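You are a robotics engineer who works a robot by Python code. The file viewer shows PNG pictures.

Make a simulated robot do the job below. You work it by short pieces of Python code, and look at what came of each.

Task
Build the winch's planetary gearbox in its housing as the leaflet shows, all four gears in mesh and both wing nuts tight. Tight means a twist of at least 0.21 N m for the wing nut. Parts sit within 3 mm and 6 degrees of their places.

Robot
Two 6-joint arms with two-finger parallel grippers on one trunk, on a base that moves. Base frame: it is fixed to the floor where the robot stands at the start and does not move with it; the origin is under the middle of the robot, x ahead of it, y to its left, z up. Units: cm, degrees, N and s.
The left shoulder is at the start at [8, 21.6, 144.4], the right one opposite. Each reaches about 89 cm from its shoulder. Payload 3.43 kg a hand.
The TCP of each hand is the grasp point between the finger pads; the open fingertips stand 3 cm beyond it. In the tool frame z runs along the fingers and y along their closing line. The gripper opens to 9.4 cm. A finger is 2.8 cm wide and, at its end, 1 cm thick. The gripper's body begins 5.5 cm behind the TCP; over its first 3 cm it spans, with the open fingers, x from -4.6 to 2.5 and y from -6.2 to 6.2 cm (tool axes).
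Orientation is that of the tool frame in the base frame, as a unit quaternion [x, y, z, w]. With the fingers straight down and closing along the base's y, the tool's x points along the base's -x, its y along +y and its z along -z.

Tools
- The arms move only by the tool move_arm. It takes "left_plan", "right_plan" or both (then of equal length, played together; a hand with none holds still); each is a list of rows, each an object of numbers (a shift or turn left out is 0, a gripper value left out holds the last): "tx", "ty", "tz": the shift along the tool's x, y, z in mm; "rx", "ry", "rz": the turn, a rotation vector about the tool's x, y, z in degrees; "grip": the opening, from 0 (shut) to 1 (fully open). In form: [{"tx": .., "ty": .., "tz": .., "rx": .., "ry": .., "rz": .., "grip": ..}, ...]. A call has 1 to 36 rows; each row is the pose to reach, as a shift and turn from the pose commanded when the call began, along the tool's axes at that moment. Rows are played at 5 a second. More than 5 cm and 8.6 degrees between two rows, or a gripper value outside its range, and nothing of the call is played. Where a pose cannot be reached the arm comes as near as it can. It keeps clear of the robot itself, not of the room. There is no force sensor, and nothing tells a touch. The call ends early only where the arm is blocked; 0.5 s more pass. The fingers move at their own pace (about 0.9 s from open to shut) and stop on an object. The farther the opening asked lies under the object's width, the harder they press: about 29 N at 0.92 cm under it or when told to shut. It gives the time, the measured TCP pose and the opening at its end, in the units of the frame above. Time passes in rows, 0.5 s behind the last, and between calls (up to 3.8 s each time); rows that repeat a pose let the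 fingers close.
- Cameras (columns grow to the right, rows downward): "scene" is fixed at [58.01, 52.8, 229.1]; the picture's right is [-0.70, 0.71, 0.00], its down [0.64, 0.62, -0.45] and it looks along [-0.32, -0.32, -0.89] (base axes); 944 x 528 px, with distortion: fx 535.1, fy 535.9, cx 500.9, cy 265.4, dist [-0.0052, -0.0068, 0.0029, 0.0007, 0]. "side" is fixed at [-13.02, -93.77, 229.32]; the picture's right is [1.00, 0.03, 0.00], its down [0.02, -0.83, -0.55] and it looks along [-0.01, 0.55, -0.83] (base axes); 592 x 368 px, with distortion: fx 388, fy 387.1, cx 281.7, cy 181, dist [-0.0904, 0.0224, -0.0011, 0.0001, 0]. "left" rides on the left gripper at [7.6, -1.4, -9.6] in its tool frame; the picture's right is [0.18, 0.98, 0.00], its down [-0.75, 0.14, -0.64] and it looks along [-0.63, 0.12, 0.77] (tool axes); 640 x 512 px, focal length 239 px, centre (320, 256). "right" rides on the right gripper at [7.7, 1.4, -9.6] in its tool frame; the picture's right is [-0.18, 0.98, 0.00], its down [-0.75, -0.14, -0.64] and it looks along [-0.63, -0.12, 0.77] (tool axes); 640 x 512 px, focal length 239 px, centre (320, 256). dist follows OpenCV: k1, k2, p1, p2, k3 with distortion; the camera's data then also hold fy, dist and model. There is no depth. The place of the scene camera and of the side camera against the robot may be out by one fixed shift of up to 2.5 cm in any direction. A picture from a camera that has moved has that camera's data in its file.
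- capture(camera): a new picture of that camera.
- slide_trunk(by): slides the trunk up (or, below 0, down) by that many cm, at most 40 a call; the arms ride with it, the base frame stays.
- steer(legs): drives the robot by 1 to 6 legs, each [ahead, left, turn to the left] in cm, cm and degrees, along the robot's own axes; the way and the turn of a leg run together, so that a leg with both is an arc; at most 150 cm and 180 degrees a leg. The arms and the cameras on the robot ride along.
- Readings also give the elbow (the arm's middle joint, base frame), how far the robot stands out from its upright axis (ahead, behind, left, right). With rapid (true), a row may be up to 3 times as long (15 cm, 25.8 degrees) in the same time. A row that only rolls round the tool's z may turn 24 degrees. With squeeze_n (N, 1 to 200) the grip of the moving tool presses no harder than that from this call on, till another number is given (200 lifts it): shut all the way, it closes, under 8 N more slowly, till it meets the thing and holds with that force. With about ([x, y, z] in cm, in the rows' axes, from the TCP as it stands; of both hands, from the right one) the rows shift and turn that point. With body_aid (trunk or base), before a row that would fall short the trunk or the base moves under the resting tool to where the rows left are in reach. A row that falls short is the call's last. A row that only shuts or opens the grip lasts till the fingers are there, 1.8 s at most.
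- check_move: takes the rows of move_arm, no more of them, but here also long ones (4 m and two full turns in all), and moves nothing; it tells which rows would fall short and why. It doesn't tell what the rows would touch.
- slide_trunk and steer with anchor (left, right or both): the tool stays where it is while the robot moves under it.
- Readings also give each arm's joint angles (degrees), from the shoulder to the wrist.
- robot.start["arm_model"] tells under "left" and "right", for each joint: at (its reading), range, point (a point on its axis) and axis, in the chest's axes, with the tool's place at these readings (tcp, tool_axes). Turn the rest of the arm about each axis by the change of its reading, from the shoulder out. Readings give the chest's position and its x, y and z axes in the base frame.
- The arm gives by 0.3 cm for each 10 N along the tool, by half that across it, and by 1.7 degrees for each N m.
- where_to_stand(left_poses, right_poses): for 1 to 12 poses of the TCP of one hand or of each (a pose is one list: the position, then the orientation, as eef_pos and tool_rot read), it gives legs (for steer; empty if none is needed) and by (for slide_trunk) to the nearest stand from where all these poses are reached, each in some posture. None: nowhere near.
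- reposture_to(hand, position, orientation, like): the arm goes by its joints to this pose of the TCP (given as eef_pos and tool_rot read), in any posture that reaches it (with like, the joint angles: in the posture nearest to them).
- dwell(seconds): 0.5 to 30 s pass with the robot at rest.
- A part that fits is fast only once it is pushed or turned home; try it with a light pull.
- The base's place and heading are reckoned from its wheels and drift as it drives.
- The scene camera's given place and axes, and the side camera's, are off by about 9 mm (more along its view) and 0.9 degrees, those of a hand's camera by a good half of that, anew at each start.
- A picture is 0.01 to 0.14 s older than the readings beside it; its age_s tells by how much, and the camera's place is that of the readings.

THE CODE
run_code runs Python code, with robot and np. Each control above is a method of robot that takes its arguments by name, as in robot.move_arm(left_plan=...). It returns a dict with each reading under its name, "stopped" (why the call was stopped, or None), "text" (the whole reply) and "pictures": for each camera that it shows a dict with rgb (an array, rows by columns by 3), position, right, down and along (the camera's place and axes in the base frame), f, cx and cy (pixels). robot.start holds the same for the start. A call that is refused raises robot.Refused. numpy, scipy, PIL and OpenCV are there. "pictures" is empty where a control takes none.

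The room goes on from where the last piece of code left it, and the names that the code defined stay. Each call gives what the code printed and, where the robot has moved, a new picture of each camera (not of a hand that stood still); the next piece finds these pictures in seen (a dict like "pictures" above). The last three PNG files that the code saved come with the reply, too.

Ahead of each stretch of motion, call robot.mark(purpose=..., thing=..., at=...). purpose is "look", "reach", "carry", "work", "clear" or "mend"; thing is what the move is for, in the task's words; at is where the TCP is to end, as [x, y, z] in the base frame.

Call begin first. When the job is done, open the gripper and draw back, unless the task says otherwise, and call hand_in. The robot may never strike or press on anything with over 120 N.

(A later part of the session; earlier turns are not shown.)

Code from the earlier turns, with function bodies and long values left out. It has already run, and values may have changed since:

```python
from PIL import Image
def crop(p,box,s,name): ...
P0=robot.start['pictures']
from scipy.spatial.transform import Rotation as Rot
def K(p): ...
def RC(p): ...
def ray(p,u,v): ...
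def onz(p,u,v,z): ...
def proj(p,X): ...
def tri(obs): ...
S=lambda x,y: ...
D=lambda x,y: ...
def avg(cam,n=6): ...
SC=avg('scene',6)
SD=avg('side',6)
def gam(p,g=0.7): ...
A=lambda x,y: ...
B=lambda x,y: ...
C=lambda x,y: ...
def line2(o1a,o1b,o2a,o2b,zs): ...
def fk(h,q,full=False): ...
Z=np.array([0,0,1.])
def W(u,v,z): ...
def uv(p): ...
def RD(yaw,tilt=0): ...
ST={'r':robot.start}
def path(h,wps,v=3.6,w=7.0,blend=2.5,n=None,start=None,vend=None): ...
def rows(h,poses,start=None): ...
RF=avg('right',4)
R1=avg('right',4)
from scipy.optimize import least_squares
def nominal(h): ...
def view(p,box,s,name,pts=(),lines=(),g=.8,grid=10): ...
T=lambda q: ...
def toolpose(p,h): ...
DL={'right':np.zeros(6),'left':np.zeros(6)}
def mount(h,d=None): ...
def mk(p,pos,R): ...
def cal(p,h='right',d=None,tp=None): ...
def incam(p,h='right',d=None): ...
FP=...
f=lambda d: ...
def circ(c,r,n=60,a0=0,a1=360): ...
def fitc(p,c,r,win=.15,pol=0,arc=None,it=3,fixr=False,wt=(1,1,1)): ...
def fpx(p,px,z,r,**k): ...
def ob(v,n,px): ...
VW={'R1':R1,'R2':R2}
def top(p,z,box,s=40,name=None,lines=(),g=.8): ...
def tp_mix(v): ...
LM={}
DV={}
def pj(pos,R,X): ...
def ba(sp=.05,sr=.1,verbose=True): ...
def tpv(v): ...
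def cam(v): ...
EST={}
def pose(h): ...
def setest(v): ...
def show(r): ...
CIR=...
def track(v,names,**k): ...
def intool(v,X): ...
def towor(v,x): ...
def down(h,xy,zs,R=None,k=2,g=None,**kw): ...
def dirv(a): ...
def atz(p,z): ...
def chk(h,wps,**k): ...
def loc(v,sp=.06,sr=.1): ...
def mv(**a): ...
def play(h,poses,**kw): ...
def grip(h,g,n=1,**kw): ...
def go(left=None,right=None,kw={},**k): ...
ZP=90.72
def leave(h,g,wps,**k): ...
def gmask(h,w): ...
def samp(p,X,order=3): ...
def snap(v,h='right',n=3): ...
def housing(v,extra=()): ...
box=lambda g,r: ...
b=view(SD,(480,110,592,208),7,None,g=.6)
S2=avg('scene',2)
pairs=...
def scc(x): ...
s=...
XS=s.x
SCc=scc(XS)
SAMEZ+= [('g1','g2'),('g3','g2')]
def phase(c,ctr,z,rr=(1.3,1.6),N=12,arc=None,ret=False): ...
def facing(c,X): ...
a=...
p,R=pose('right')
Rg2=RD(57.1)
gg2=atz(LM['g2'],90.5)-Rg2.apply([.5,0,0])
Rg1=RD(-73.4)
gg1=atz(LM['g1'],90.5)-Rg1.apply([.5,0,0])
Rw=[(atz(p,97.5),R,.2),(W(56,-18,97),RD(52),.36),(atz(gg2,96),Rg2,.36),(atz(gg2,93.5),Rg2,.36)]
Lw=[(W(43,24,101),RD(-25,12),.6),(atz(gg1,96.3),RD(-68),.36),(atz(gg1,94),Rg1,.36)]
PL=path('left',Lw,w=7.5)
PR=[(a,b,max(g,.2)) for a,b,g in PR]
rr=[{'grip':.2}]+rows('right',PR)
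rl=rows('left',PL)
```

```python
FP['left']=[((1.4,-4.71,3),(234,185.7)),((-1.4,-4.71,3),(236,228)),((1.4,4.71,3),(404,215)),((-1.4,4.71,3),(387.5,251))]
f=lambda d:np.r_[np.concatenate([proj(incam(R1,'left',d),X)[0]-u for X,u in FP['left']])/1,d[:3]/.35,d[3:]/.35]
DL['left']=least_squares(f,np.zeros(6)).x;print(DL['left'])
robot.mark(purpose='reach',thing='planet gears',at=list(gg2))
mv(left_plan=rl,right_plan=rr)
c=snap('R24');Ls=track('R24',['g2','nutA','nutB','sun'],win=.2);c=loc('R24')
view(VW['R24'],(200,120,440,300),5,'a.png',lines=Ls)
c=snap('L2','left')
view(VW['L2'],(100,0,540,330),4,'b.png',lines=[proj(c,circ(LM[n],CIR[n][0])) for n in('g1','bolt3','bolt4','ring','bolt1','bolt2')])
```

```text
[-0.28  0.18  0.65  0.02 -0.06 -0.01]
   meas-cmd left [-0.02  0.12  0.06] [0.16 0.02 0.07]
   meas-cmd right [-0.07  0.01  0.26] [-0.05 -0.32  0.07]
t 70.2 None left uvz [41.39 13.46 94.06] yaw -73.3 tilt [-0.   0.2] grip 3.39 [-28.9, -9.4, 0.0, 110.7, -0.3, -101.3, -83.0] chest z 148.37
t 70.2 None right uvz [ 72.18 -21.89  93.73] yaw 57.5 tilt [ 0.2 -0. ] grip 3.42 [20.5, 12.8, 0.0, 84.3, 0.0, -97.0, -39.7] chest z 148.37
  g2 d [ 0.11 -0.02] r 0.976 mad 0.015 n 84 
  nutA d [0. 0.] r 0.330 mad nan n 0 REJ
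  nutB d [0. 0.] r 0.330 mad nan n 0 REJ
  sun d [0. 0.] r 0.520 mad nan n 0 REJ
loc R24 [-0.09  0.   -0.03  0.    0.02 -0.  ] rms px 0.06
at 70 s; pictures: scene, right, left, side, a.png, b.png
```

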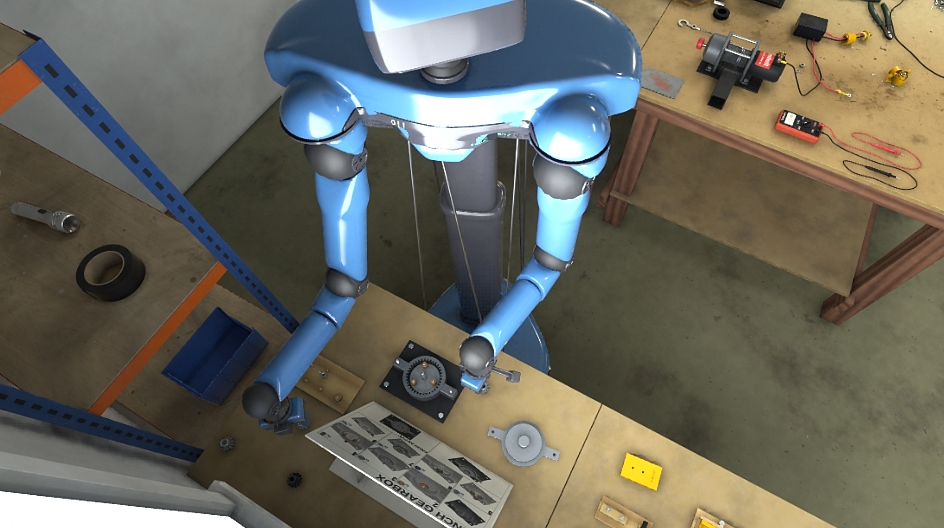

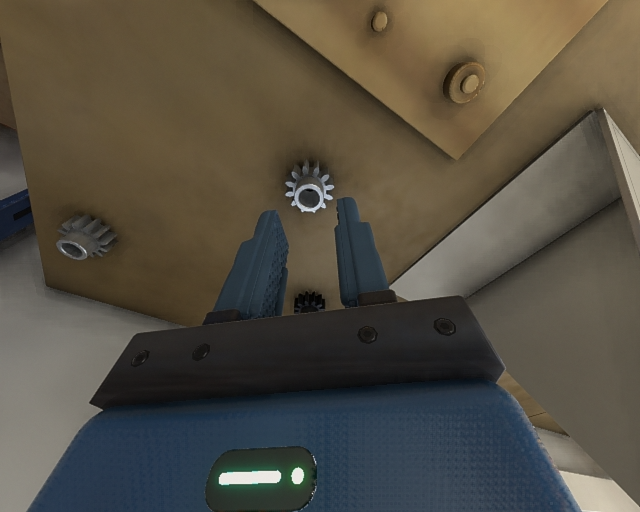

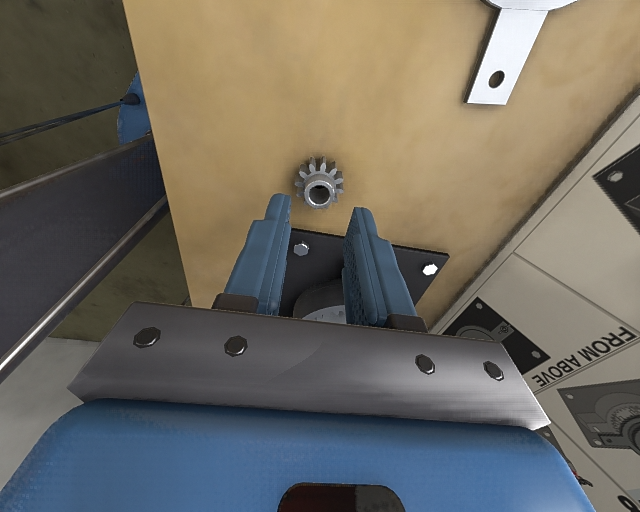

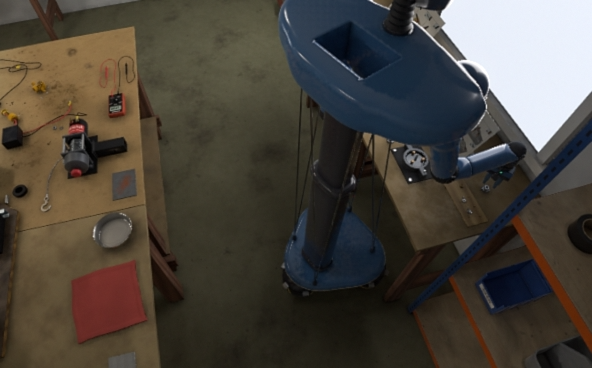

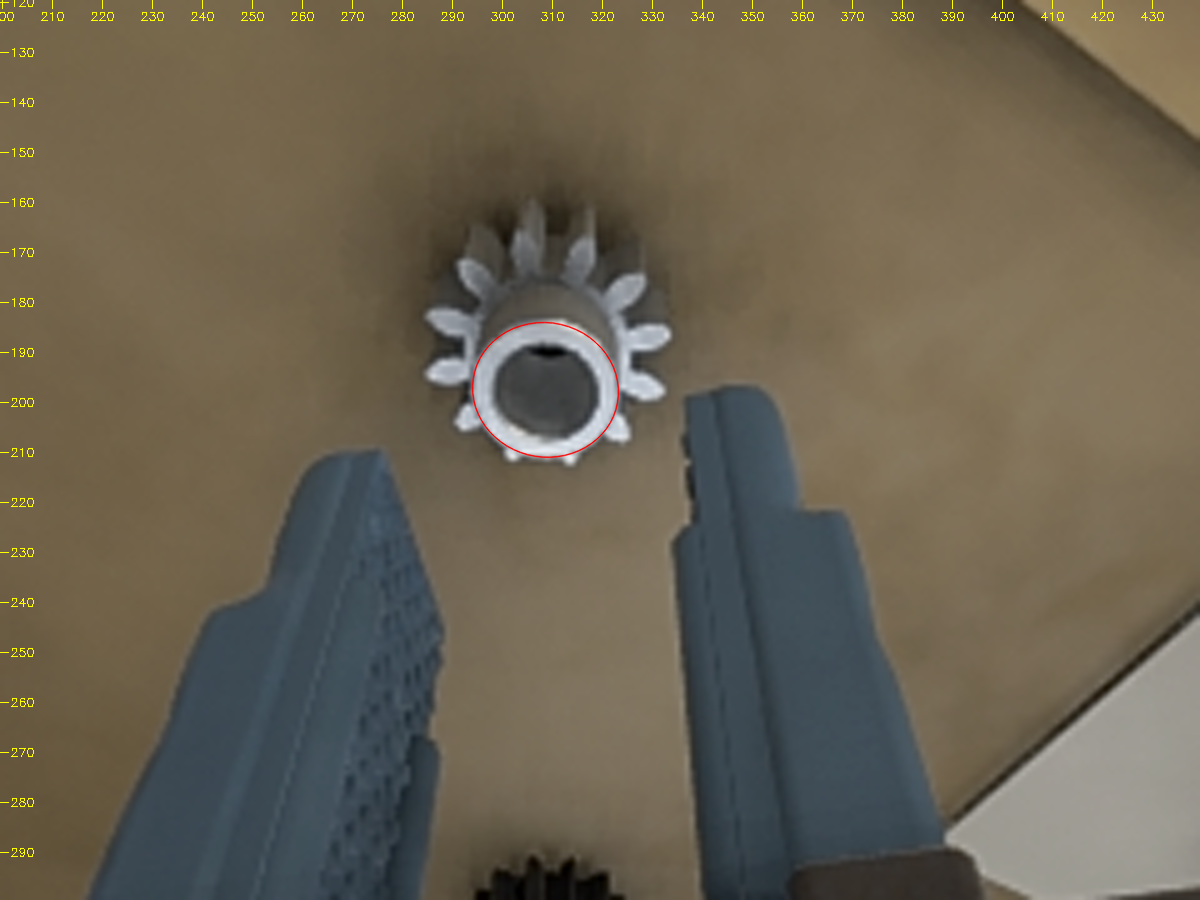

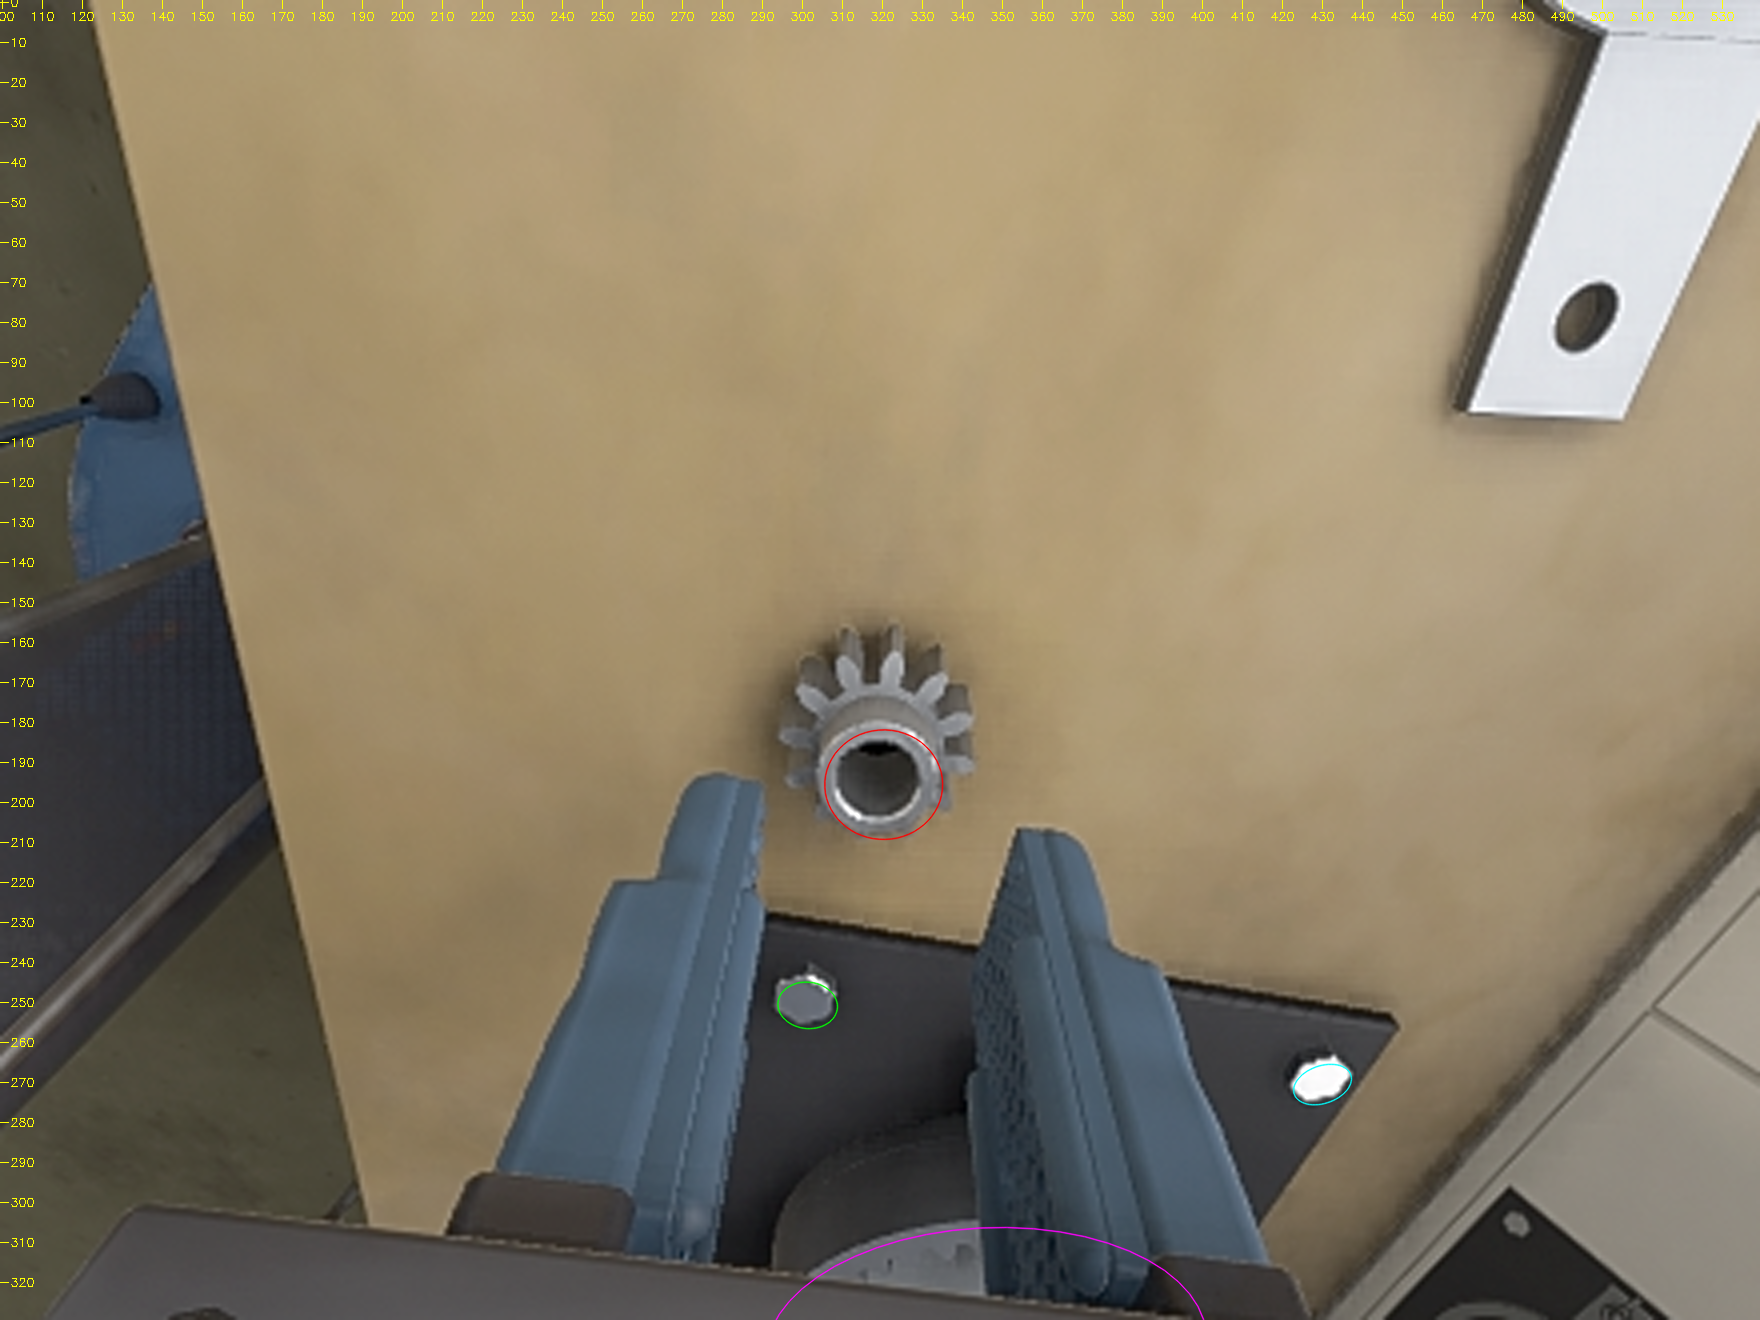

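```python
FP['left']+=[((1.4,-1.695,3),(290,195.3)),((1.4,1.695,3),(353.5,206.5))]
CIR['g1']=(.69,-1);CIR['g2']=(.69,-1);CIR['g3']=(.69,-1)
track('L2',['g1','bolt3','bolt4'],win=.25)
CIR['holeR']=(.4,-1);LM['holeR']=onz(cam('L2'),496,78.7,86.3);track('L2',['holeR']);
for v in('R22','R23'): print(proj(cam(v),LM['holeR']));track(v,['holeR'],win=.3)
track('R24',['g2','g3'],win=.25)
ba(verbose=False);setest('R24');setest('L2');print(DV['L2'],DV['R24'],{n:uv(LM[n]) for n in('g1','g2','g3','holeR')})
for v,n in(('R24','g2'),('L2','g1'),('R24','g3')):
    c=cam(v);a=facing(c,LM[n]);print(v,n,np.round(phase(c,LM[n],87.22,arc=(a-105,a+105)),1))
gg2=atz(LM['g2'],90.5)-Rg2.apply([.5,0,0]);gg1=atz(LM['g1'],90.5)-Rg1.apply([.5,0,0])
go(left=[(gg1,Rg1,.3)],right=[(gg2,Rg2,.3)],v=1.5)
mv(left_plan=[{'grip':0}],right_plan=[{'grip':0}],squeeze_n=200)
c=snap('R25');cl=snap('L3','left')
Image.fromarray(np.hstack([view(VW['R25'],(250,160,370,280),7,None,lines=[proj(c,circ(LM['g2'],.69))]),view(VW['L3'],(260,160,380,280),7,None,lines=[proj(cl,circ(LM['g1'],.69))])])).save('a.png')
```

```text
g1 d [-0.12  0.11] r 0.676 mad 0.007 n 90 
  bolt3 d [-0.09  0.16] r 0.639 mad 0.023 n 90 
  bolt4 d [-0.12  0.14] r 0.620 mad 0.021 n 89 
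  holeR d [ 0.01 -0.01] r 0.403 mad 0.004 n 90 
[[493.96 287.55]]
  holeR d [ 0.15 -0.01] r 0.367 mad 0.009 n 90 
[[509.6  309.25]]
  holeR d [ 0.15 -0.02] r 0.376 mad 0.017 n 90 
  g2 d [0.02 0.01] r 0.713 mad 0.008 n 90 
  g3 d [ 0.06 -0.19] r 0.664 mad 0.019 n 88 
mount {'right': array([ 0.03,  0.55,  0.13, -0.21,  0.23, -0.05]), 'left': array([-0.24,  0.24,  0.67,  0.13, -0.22,  0.07])}
[ 0.07 -0.02  0.03 -0.02 -0.01 -0.01] [-0.07 -0.01 -0.02 -0.    0.02 -0.  ] {'g1': array([41.38, 13.86, 88.37]), 'g2': array([ 71.67, -22.3 ,  88.37]), 'g3': array([ 85.1 , -36.14,  88.37]), 'holeR': array([49.97, 21.68, 86.33])}
R24 g2 [ 27.4  24.7 210. ]
L2 g1 [ 17.  19. 210.]
R24 g3 [  8.    7.6 210. ]
   meas-cmd left [ 0.08 -0.    0.02] [ 0.22 -0.28  0.06]
   meas-cmd right [-0.2   0.35  0.16] [ 0.07 -0.41  0.19]
t 71.7 None left uvz [41.47 13.26 90.45] yaw -73.3 tilt [0.3 0. ] grip 2.87 [-28.9, -9.6, 0.0, 104.4, 0.0, -94.6, -82.9] chest z 148.39
t 71.7 None right uvz [ 71.98 -21.67  90.43] yaw 57.2 tilt [0.1 0.1] grip 2.91 [20.5, 12.9, 0.0, 78.4, 0.0, -91.2, -39.3] chest z 148.39
   meas-cmd left [ 0.07  0.01 -0.02] [ 0.22 -0.28  0.06]
   meas-cmd right [-0.23  0.32  0.18] [ 0.07 -0.41  0.19]
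t 72.4 None left uvz [41.46 13.27 90.41] yaw -73.3 tilt [0.3 0. ] grip 1.9 [-28.8, -9.6, 0.0, 104.3, 0.0, -94.5, -82.9] chest z 148.39
t 72.4 None right uvz [ 71.95 -21.7   90.45] yaw 57.2 tilt [0.1 0.1] grip 1.93 [20.5, 12.8, 0.0, 78.6, 0.0, -91.2, -39.3] chest z 148.39
at 72 s; pictures: scene, right, left, side, a.png
```

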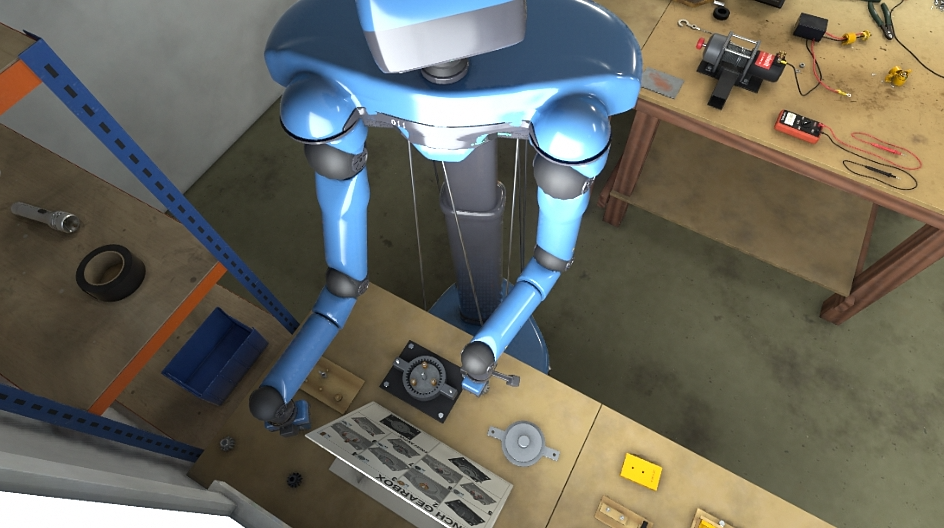

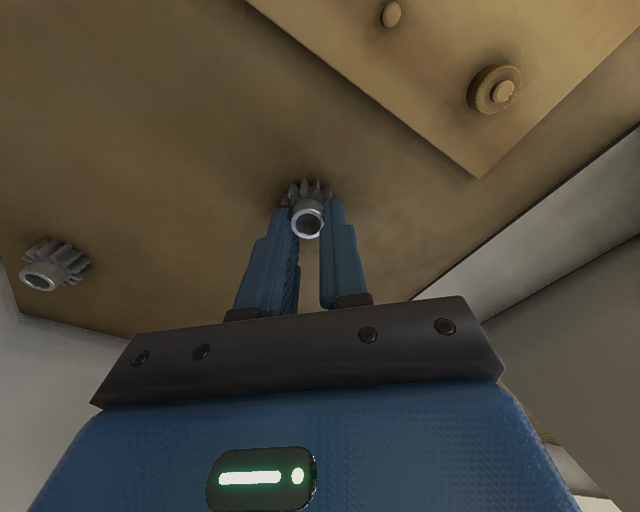

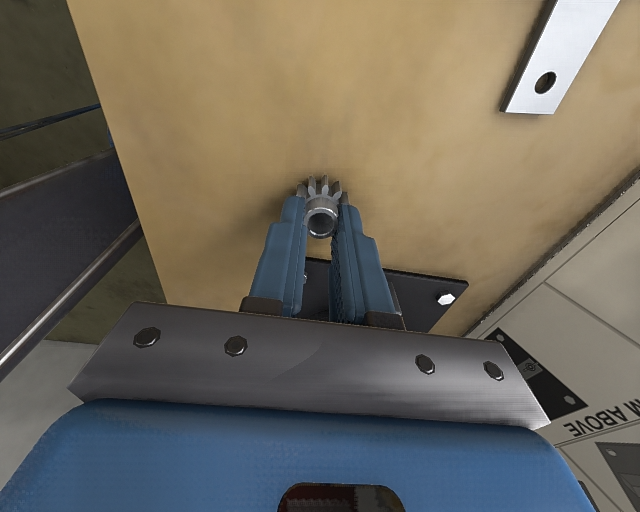

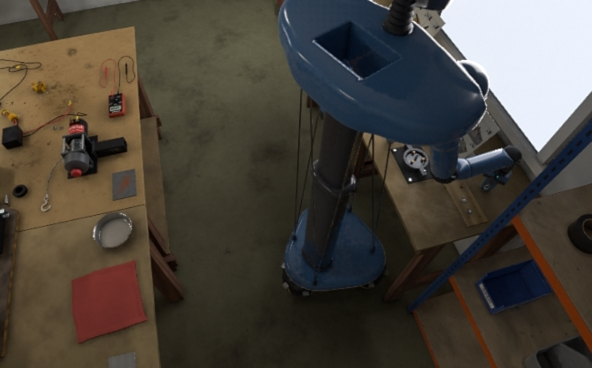

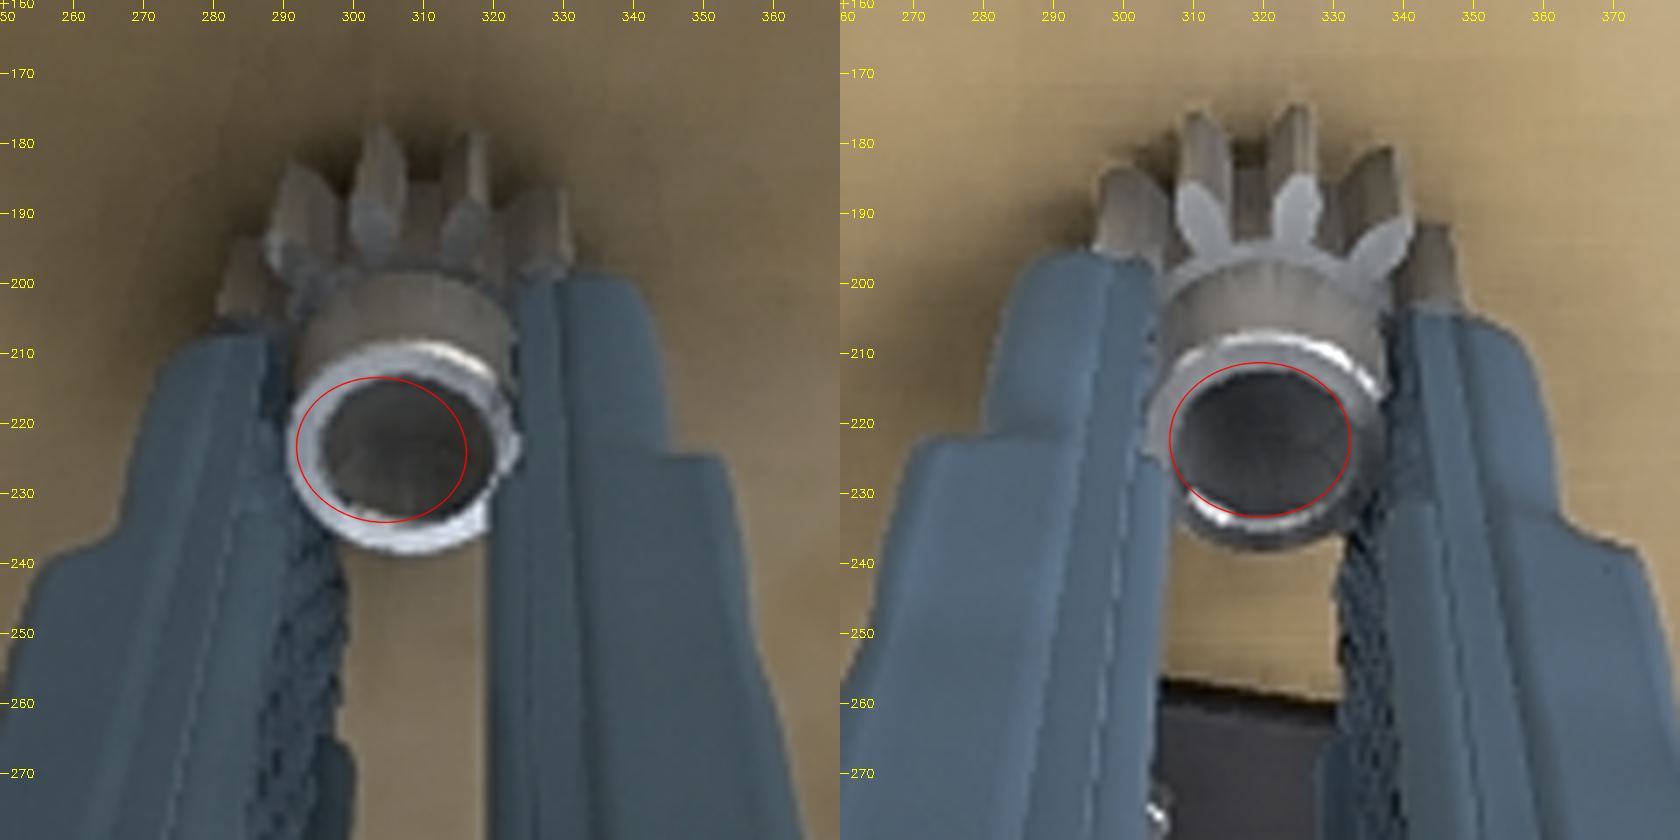

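```python
track('L3',['holeR','bolt4']);track('R25',['g3'],win=.25);loc('R25');loc('L3')
def held(v,X,r=.69,pol=-1,dz=1.15,N=12):
    c=cam(v);f_=fitc(c,X,r,pol=pol,win=.25);a=facing(c,f_['c']);t,R=tpv(v)
    ph=phase(c,f_['c'],f_['c'][2]-dz,arc=(a-60,a+60));m=R.as_matrix();yaw=np.degrees(np.arctan2(-m[0,1],m[1,1]))
    print('held',v,intool(v,f_['c']),'r %.3f mad %.3f'%(f_['r'],f_['mad']),'tooth',np.round(ph,1),'rel to hand %.1f'%((ph[0]-yaw+15)%30-15))
    return intool(v,f_['c']),(ph[0]-yaw+15)%30-15,R.inv().apply(Z)
gT1,ph1,up1=held('L3',LM['g1']);gT2,ph2,up2=held('R25',LM['g2'])
def level(yaw,up):
    R=RD(yaw);return Rot.align_vectors([Z],[R.apply(up)])[0]*R
SH=LM['shaft'].copy();P1=atz(SH+3*dirv(105.9),ZP)
Rp=level(-74.1-ph1*0-.3,up1);hov=atz(P1,91.4+2.5)-Rp.apply(gT1)
robot.mark(purpose='carry',thing='planet gear',at=list(atz(hov,92.9)))
p,R=pose('left')
go(left=[(atz(p,96.6),R),(atz(hov,96.9),Rp),(hov,Rp)],v=3,blend=2)
c=snap('L4','left');Ls=housing('L4',['holeR']);c=cam('L4');w=towor('L4',gT1);print(uv(w),uv(P1))
view(VW['L4'],(230,130,410,300),7,'a.png',lines=[proj(c,circ(w,.69)),proj(c,circ(w-[0,0,2.5],1.75))]+[proj(c,circ(atz(SH+3*dirv(a_),ZP),.25)) for a_ in(106,226,346)])
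```

```text
holeR d [-0.01 -0.05] r 0.404 mad 0.005 n 90 
  bolt4 d [-0.02 -0.02] r 0.615 mad 0.022 n 85 
  g3 d [0.   0.15] r 0.662 mad 0.022 n 85 
loc R25 [-0.01 -0.1   0.02 -0.02 -0.02 -0.07] rms px 0.05
loc L3 [-0.01  0.04  0.02  0.01 -0.01  0.01] rms px 0.02
held L3 [0.54 0.04 2.01] r 0.677 mad 0.006 tooth [17.  22.5 87. ] rel to hand 0.2
held R25 [ 0.55 -0.01  2.18] r 0.733 mad 0.011 tooth [26.   4.9 91. ] rel to hand -1.2
   meas-cmd left [-0.07 -0.12  0.04] [-0.05 -0.08  0.19]
t 74.6 None left uvz [46.82  1.64 96.  ] yaw -74.3 tilt [ 0.1 -0.2] grip 1.9 [-45.5, 4.0, 0.0, 99.9, 0.2, -103.8, -67.2] chest z 148.39
t 74.6 None right uvz [ 71.95 -21.7   90.45] yaw 57.2 tilt [0.1 0.1] grip 1.92 [20.5, 12.8, 0.0, 78.6, 0.0, -91.3, -39.3] chest z 148.39
  bolt1 d [-0.04 -0.03] r 0.650 mad 0.018 n 90 
  bolt2 d [0. 0.] r 0.640 mad nan n 0 REJ
  bolt3 d [-0.05 -0.11] r 0.618 mad 0.018 n 90 
  bolt4 d [-0.07 -0.1 ] r 0.615 mad 0.016 n 90 
  holeR d [0. 0.] r 0.400 mad nan n 0 REJ
  ring d [-0.06 -0.07] r 5.588 mad 0.006 n 72 
loc L4 [ 0.02  0.12  0.05 -0.01  0.   -0.01] rms px 0.11
[46.9   2.28 94.  ] [46.92  2.36 90.72]
at 75 s; pictures: scene, left, side, a.png
```

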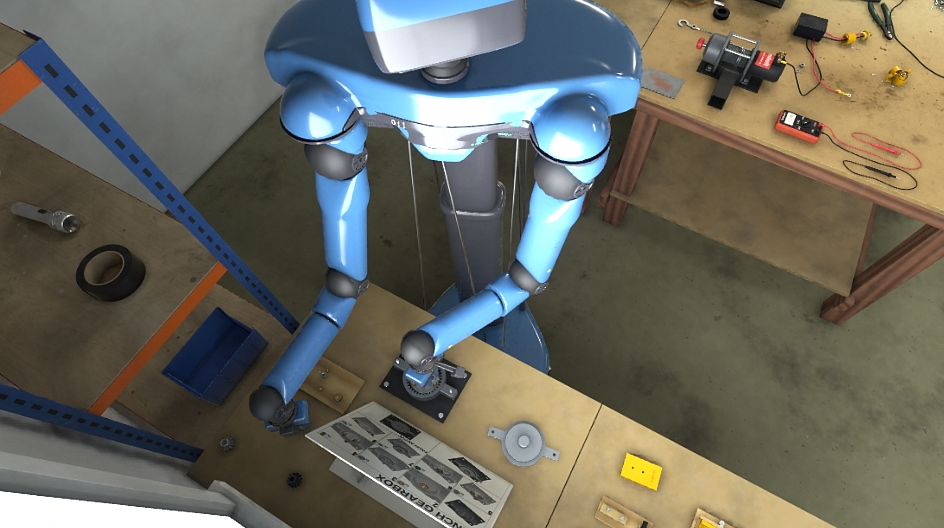

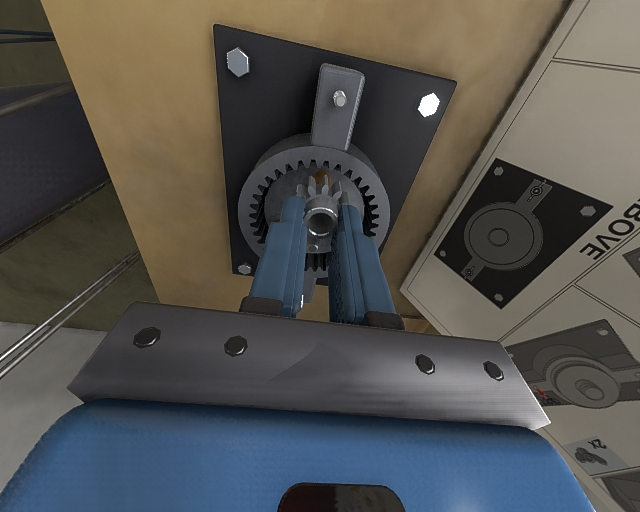

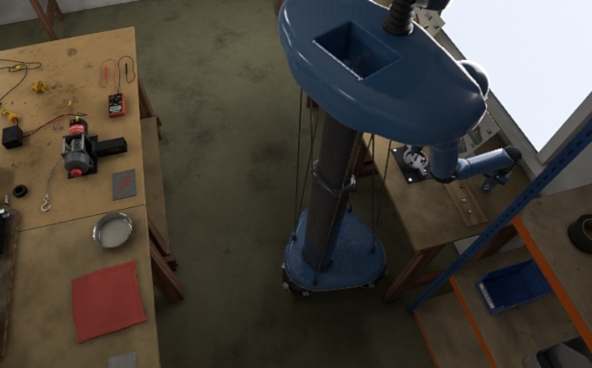

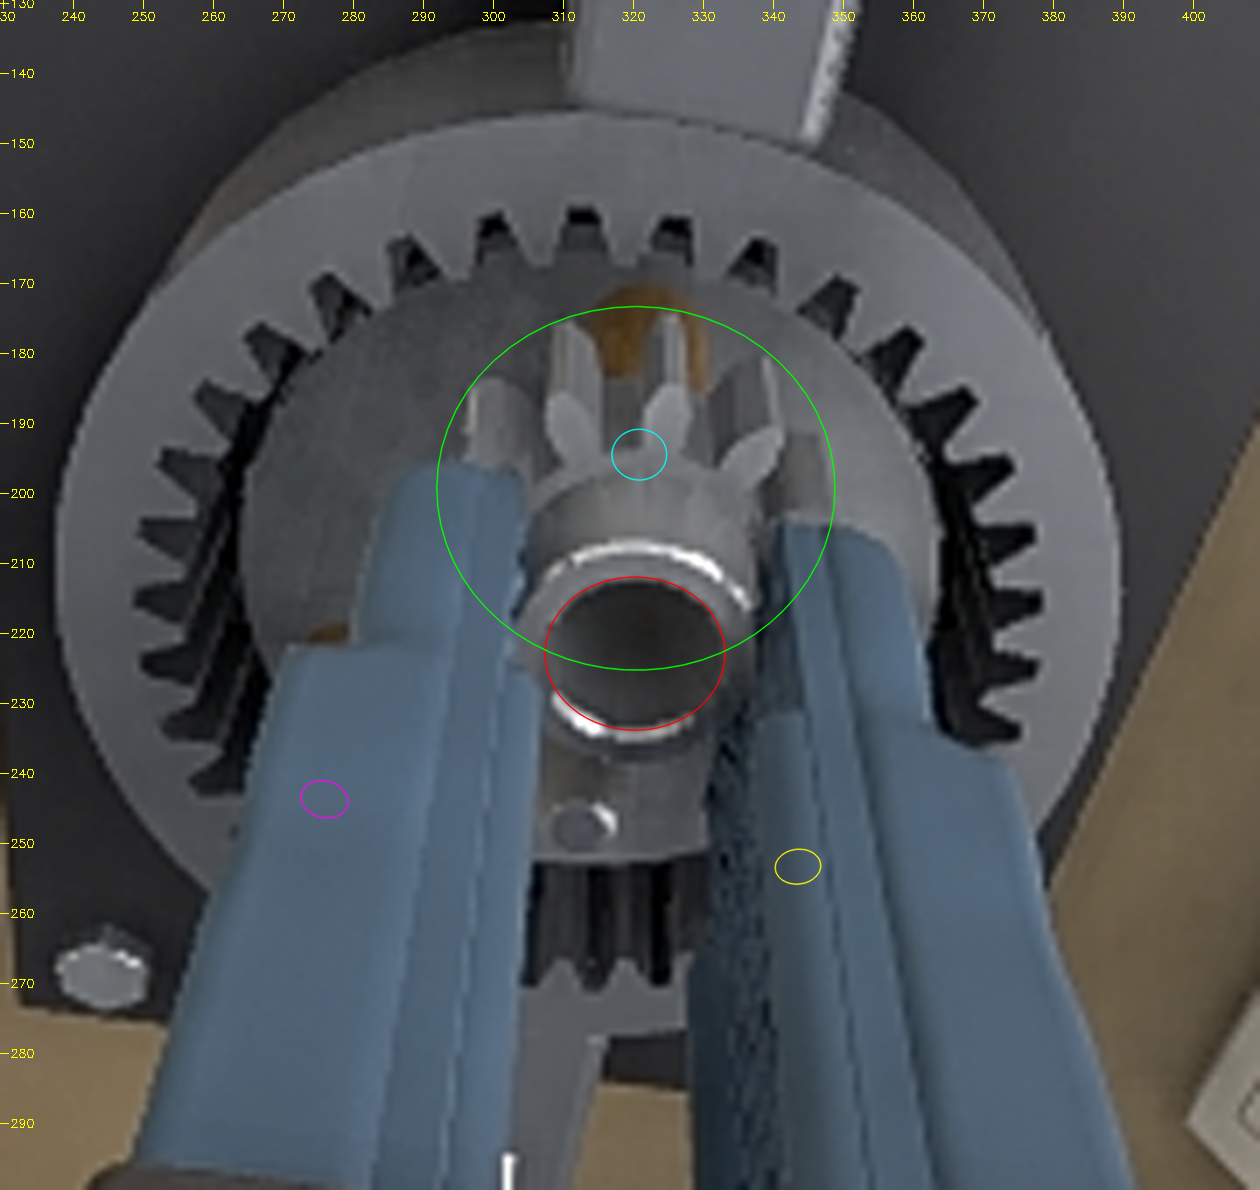

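```python
CIR['studL']=(.21,1);LM['studL']=2*atz(SH,LM['studR'][2])-LM['studR'];track('L4',['studL','shaft'],win=.12);track('R22',['studL'],win=.12)
ba(verbose=False);setest('L4');print(DV['L4'],DV['L3'],{n:uv(LM[n]) for n in('studL','studR','shaft')})
SH=LM['shaft'].copy();P1=atz(SH+3*dirv(105.9),ZP)
gT1,ph1,up1=held('L3',LM['g1']);w=towor('L4',gT1);held('L4',w);c=cam('L4')
f_=fitc(c,atz(P1,88.15),.61,pol=0,win=.15,arc=[(50,160)],fixr=True,wt=(1,0,-1));print(uv(w),uv(P1),uv(f_['c']))
view(VW['L4'],(290,150,350,210),14,'a.png',lines=[proj(c,circ(atz(P1,88.15),.61))])
print(np.round(phase(c,LM['ring'],LM['ring'][2],(4.45,4.7),36),2))
```

```text
studL d [-0.01  0.01] r 0.197 mad 0.003 n 90 
  shaft d [-0.03 -0.02] r 0.381 mad 0.013 n 63 
  studL d [-0.03 -0.  ] r 0.217 mad 0.012 n 89 
mount {'right': array([ 0.03,  0.55,  0.13, -0.21,  0.23, -0.07]), 'left': array([-0.19,  0.27,  0.63,  0.23, -0.28,  0.07])}
[ 0.03  0.08  0.    0.01 -0.    0.02] [-0.02  0.    0.    0.    0.   -0.  ] {'studL': array([46.92,  7.56, 91.31]), 'studR': array([46.93, -8.85, 91.31]), 'shaft': array([46.92, -0.65, 92.54])}
held L3 [0.56 0.06 1.99] r 0.679 mad 0.006 tooth [17.1 22.6 87. ] rel to hand 0.4
held L4 [0.56 0.06 1.99] r 0.677 mad 0.007 tooth [16.  16.7 88. ] rel to hand 0.3
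[46.92  2.26 93.98] [46.92  2.35 90.72] [46.95  2.34 88.15]
[  0.96  17.7  234.  ]
at 75 s; pictures: a.png
```

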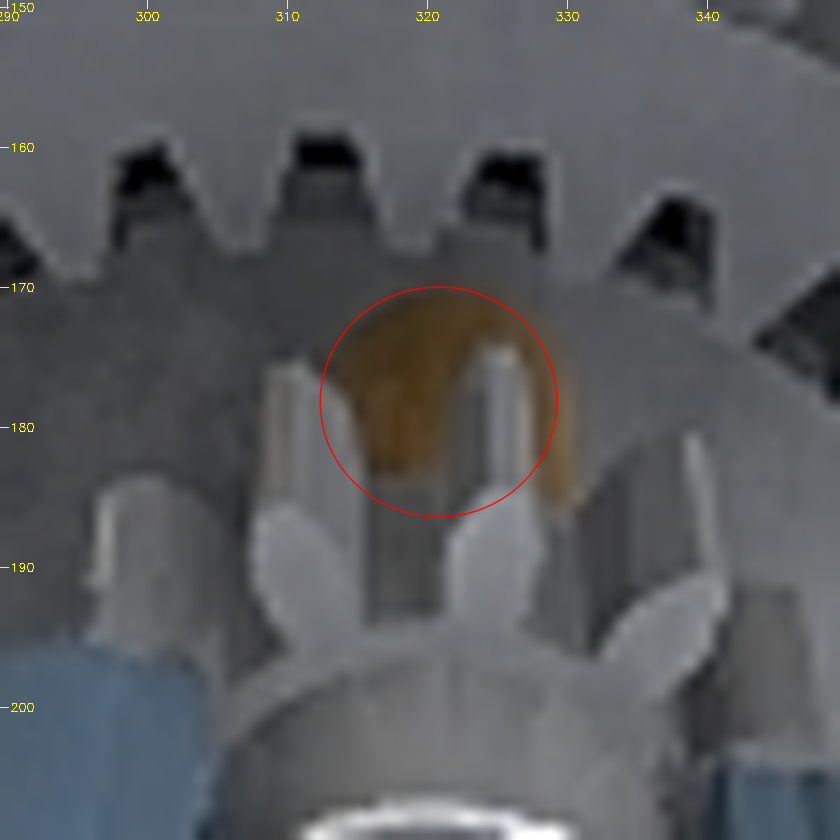

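```python
ACT=['left']
p,R=pose('left');d=W(46.94,2.35,0)-w
down('left',p+d,p[2]-np.array([.25,.55,.8,1.05,1.3,1.55,1.75,1.95,2.25,2.6,2.9,3.05]))
c=snap('L5','left');housing('L5',['studL']);c=cam('L5');w=towor('L5',gT1);print(uv(w));held('L5',w)
view(VW['L5'],(230,130,410,300),7,'a.png',lines=[proj(c,circ(w,.69))])
```

```text
meas-cmd left [-0.01 -0.04  0.08] [-0.14 -0.01  0.35]
t 77.4 None left uvz [46.9   1.8  92.99] yaw -74.2 tilt [ 0.  -0.3] grip 1.9 [-45.0, 3.5, 0.0, 95.0, 0.3, -98.5, -67.6] chest z 148.39
  bolt1 d [-0.04 -0.2 ] r 0.651 mad 0.017 n 45 REJ
  bolt2 d [0. 0.] r 0.640 mad nan n 0 REJ
  bolt3 d [-0.04 -0.08] r 0.623 mad 0.016 n 90 
  bolt4 d [ 0.05 -0.07] r 0.617 mad 0.019 n 90 
  studL d [ 0.01 -0.08] r 0.199 mad 0.003 n 81 
  ring d [ 0.02 -0.14] r 5.655 mad 0.006 n 71 REJ
loc L5 [-0.02  0.06 -0.09  0.01 -0.01 -0.04] rms px 0.07
[46.96  2.51 90.94]
held L5 [0.69 0.06 1.99] r 0.790 mad 0.011 tooth [ 15.8   9.4 102. ] rel to hand -0.0
at 77 s; pictures: scene, left, side, a.png
```

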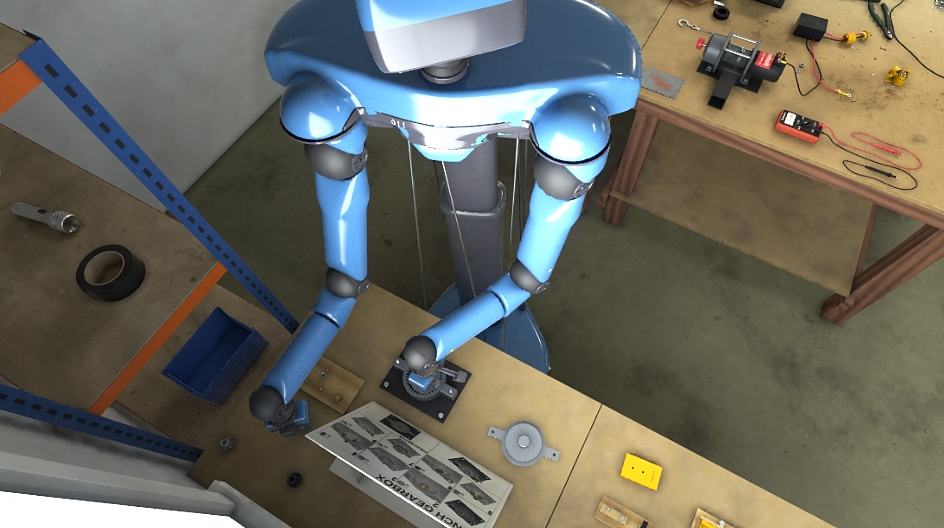

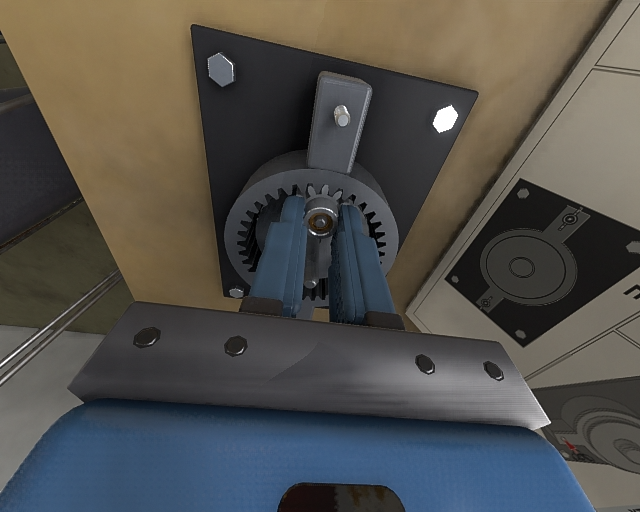

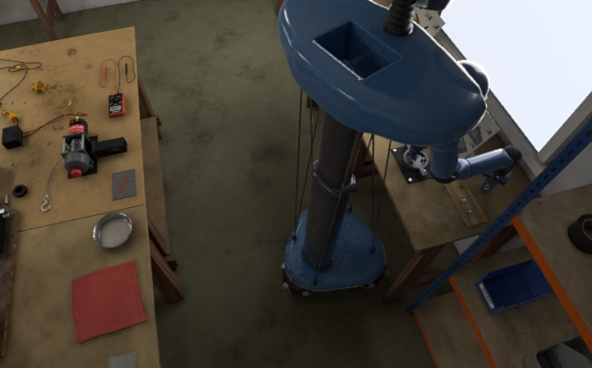

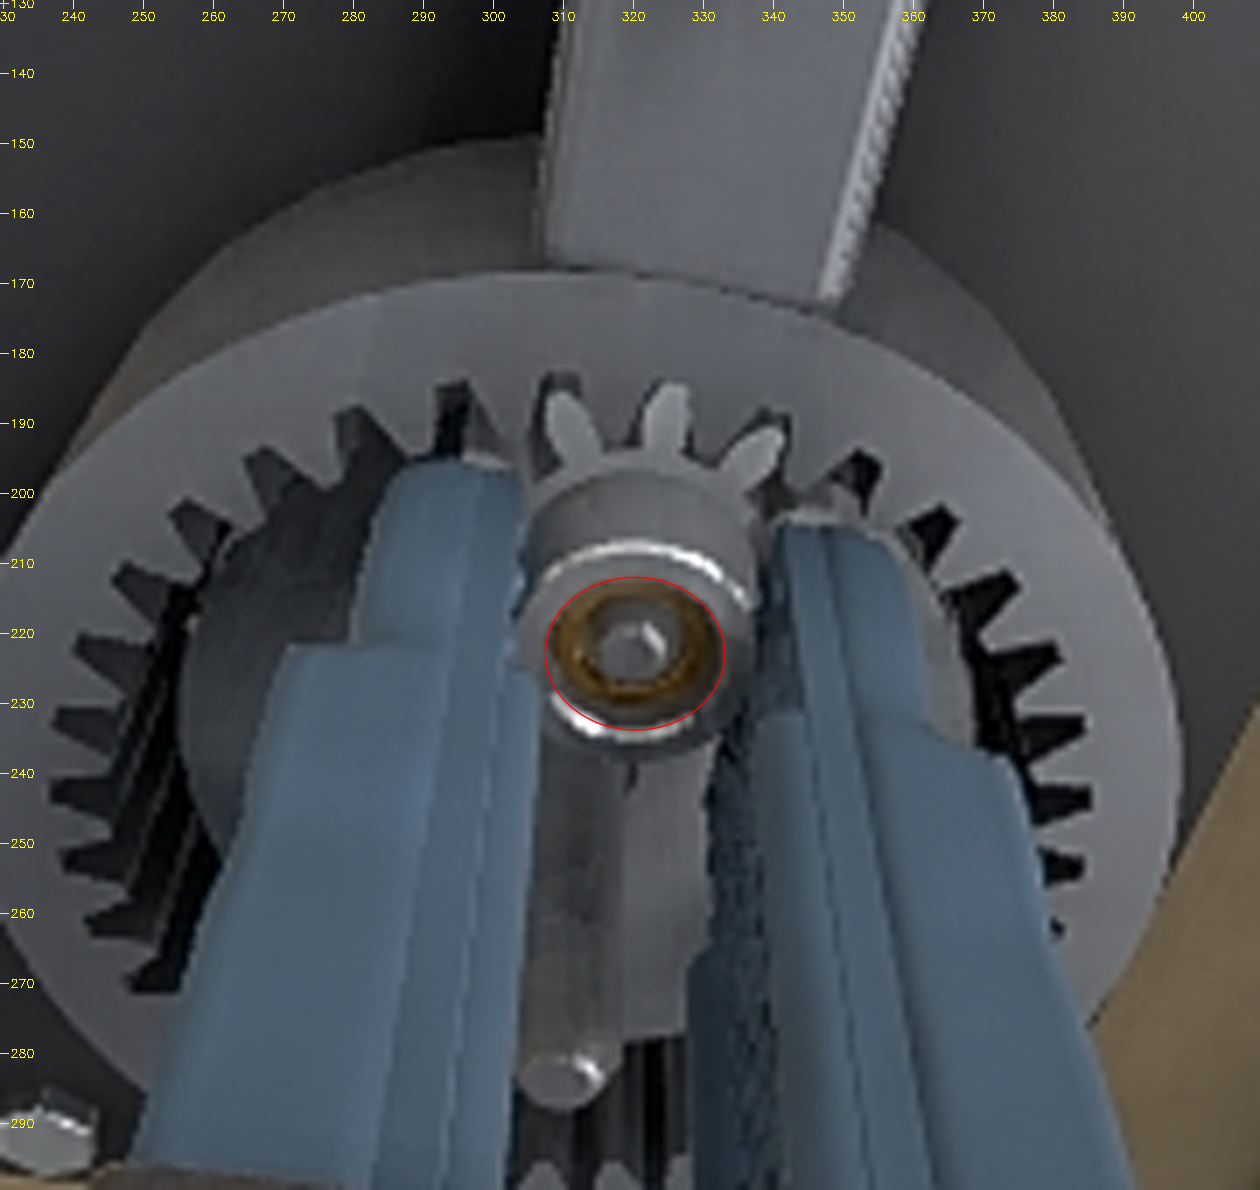

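```python
S3=avg('scene',4);S3c=mk(S3,SCc['position'],Rot.from_matrix(RC(SCc)))
a=view(S3,(480,410,570,475),10,None);b=view(VW['R22'],(470,250,640,340),7,None)
Image.fromarray(a).save('a.png');Image.fromarray(b).save('b.png')
hl=onz(S3c,553.7,454.3,86.33);print('holeL',uv(hl),'holeR',uv(onz(S3c,492.2,431.4,86.33)),uv(LM['holeR']))
CV=(hl+LM['holeR'])/2;d=hl-LM['holeR'];print(uv(CV),np.linalg.norm(d),np.degrees(np.arctan2(d[1],d[0])))
c=cam('R22')
for z in(89,89.5,90,90.5):
    f_=fpx(c,(576,320),z,1.3,pol=1,win=.3);print(z,uv(f_['c']),f_['r'])
```

```text
holeL [47.41 37.92 86.33] holeR [50.   21.62 86.33] [49.97 21.68 86.34]
[48.69 29.8  86.33] 16.43943816047096 114.85622534393296
89 [49.09 30.9  89.  ] 1.4533538844197333
89.5 [48.72 29.82 89.5 ] 1.4091700626145465
90 [48.36 28.74 90.  ] 1.3640542401021054
90.5 [47.99 27.66 90.5 ] 1.3190349178915874
at 77 s; pictures: a.png, b.png
```

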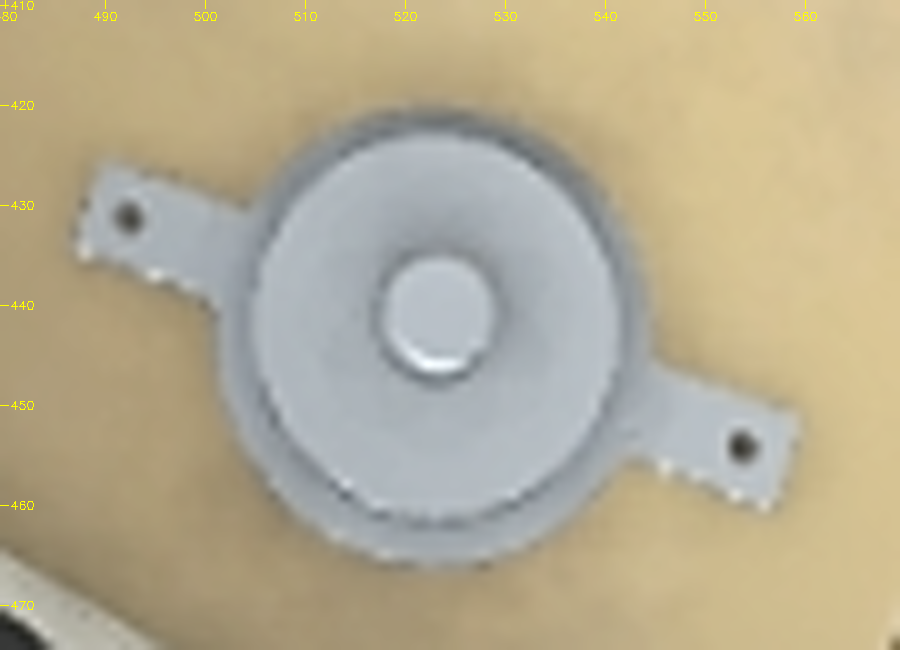

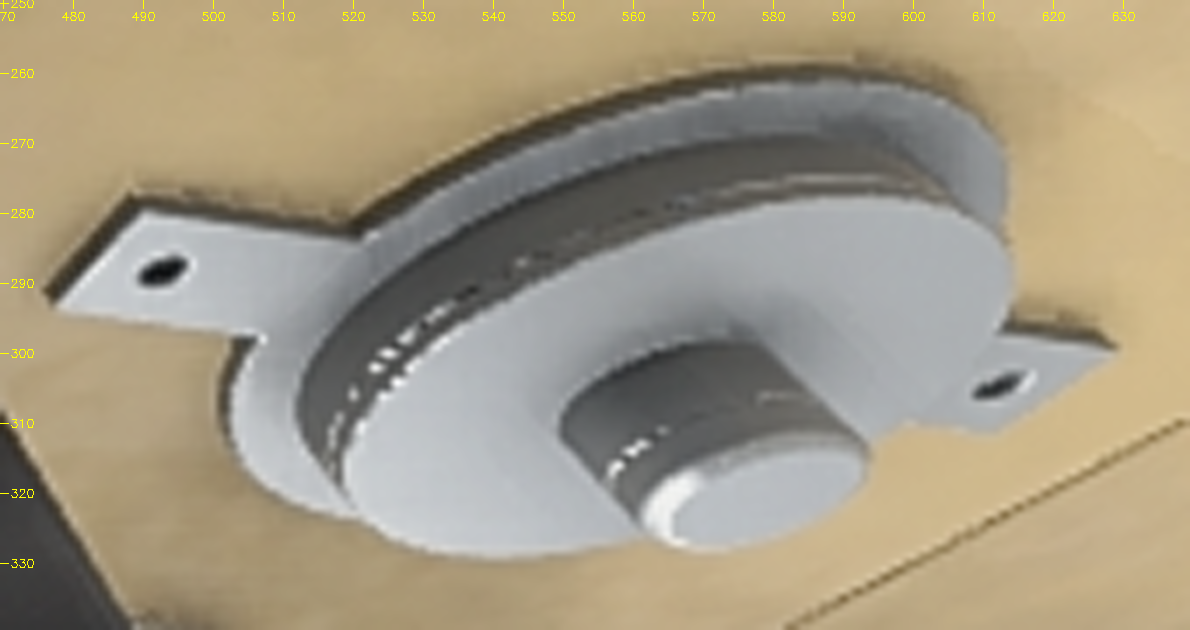

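```python
ACT=['left','right']
setest('L5');pl_,Rl=pose('left');pr,Rr=tpv('R25');EST['right']=(ST['r'],(pr,Rr))
ph2=27.3-57.2+30;print(ph2)
P2=atz(SH+3*dirv(225.7),ZP);Rp=level(45.9-ph2,up2);hov=atz(P2,91.4+2.5)-Rp.apply(gT2)
Lw=[(atz(pl_,97.5),Rl,.29),(W(47.5,16,97.5),RD(-25),.4),(atz(CV,96.5),RD(20),.5),(atz(CV,95),RD(24.9),.5)]
Rw=[(atz(pr,96),Rr),(W(56,-16,97.5),RD(50)),(atz(hov,97.6),Rp),(hov,Rp)]
PL=path('left',Lw,w=7.5);PL=[(a,b,max(g,.29)) for a,b,g in PL];PR=path('right',Rw,n=len(PL)+1,blend=2)
rl=[{'grip':.29}]+rows('left',PL);rr=rows('right',PR)
t=robot.check_move(left_plan=rl,right_plan=rr)['text'];print(len(rl),t);assert 'every row' in t
robot.mark(purpose='carry',thing='planet gear',at=list(atz(hov,93.1)))
mv(left_plan=rl,right_plan=rr)
c=snap('R26');Ls=housing('R26',['studR','studL','holeR']);c=cam('R26');w=towor('R26',gT2);print(uv(w),uv(P2));held('R26',w)
view(VW['R26'],(230,130,410,300),7,'a.png',lines=[proj(c,circ(w,.69)),proj(c,circ(atz(P2,88.15),.61))]+[proj(c,circ(atz(SH+3*dirv(a_),ZP),.25)) for a_ in(106,226,346)])
```

```text
0.09999999999999787
18 every row is in reach
   meas-cmd left [-0.04  0.07  0.09] [-0.14  0.08 -0.03]
   meas-cmd right [-0.11 -0.05  0.04] [-0.   -0.44  0.09]
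t 81.5 None left uvz [48.81 29.75 95.12] yaw 24.6 tilt [-0.1 -0. ] grip 4.68 [-2.7, 5.7, 0.0, 96.3, -0.1, -102.0, -11.1] chest z 148.21
t 81.5 None right uvz [44.96 -2.1  96.1 ] yaw 45.8 tilt [ 0.2 -0.1] grip 1.92 [-30.0, -13.2, 0.0, 117.7, -0.1, -104.5, 22.6] chest z 148.21
  bolt1 d [ 0.03 -0.04] r 0.621 mad 0.021 n 90 
  bolt2 d [ 0.01 -0.05] r 0.638 mad 0.019 n 90 
  bolt3 d [ 0.02 -0.06] r 0.630 mad 0.018 n 90 
  bolt4 d [ 0.03 -0.06] r 0.651 mad 0.025 n 84 
  studR d [ 0.02 -0.04] r 0.212 mad 0.004 n 90 
  studL d [ 0.01 -0.06] r 0.229 mad 0.011 n 90 
  holeR d [-0.   -0.07] r 0.360 mad 0.010 n 90 
  ring d [ 0.01 -0.05] r 5.604 mad 0.005 n 66 
loc R26 [-0.03  0.04  0.02  0.01  0.02 -0.02] rms px 0.07
[44.46 -2.28 93.93] [44.31 -2.14 90.72]
held R26 [ 0.55 -0.02  2.18] r 0.718 mad 0.008 tooth [13.3  4.3 91. ] rel to hand -2.5
at 81 s; pictures: scene, right, left, side, a.png
```

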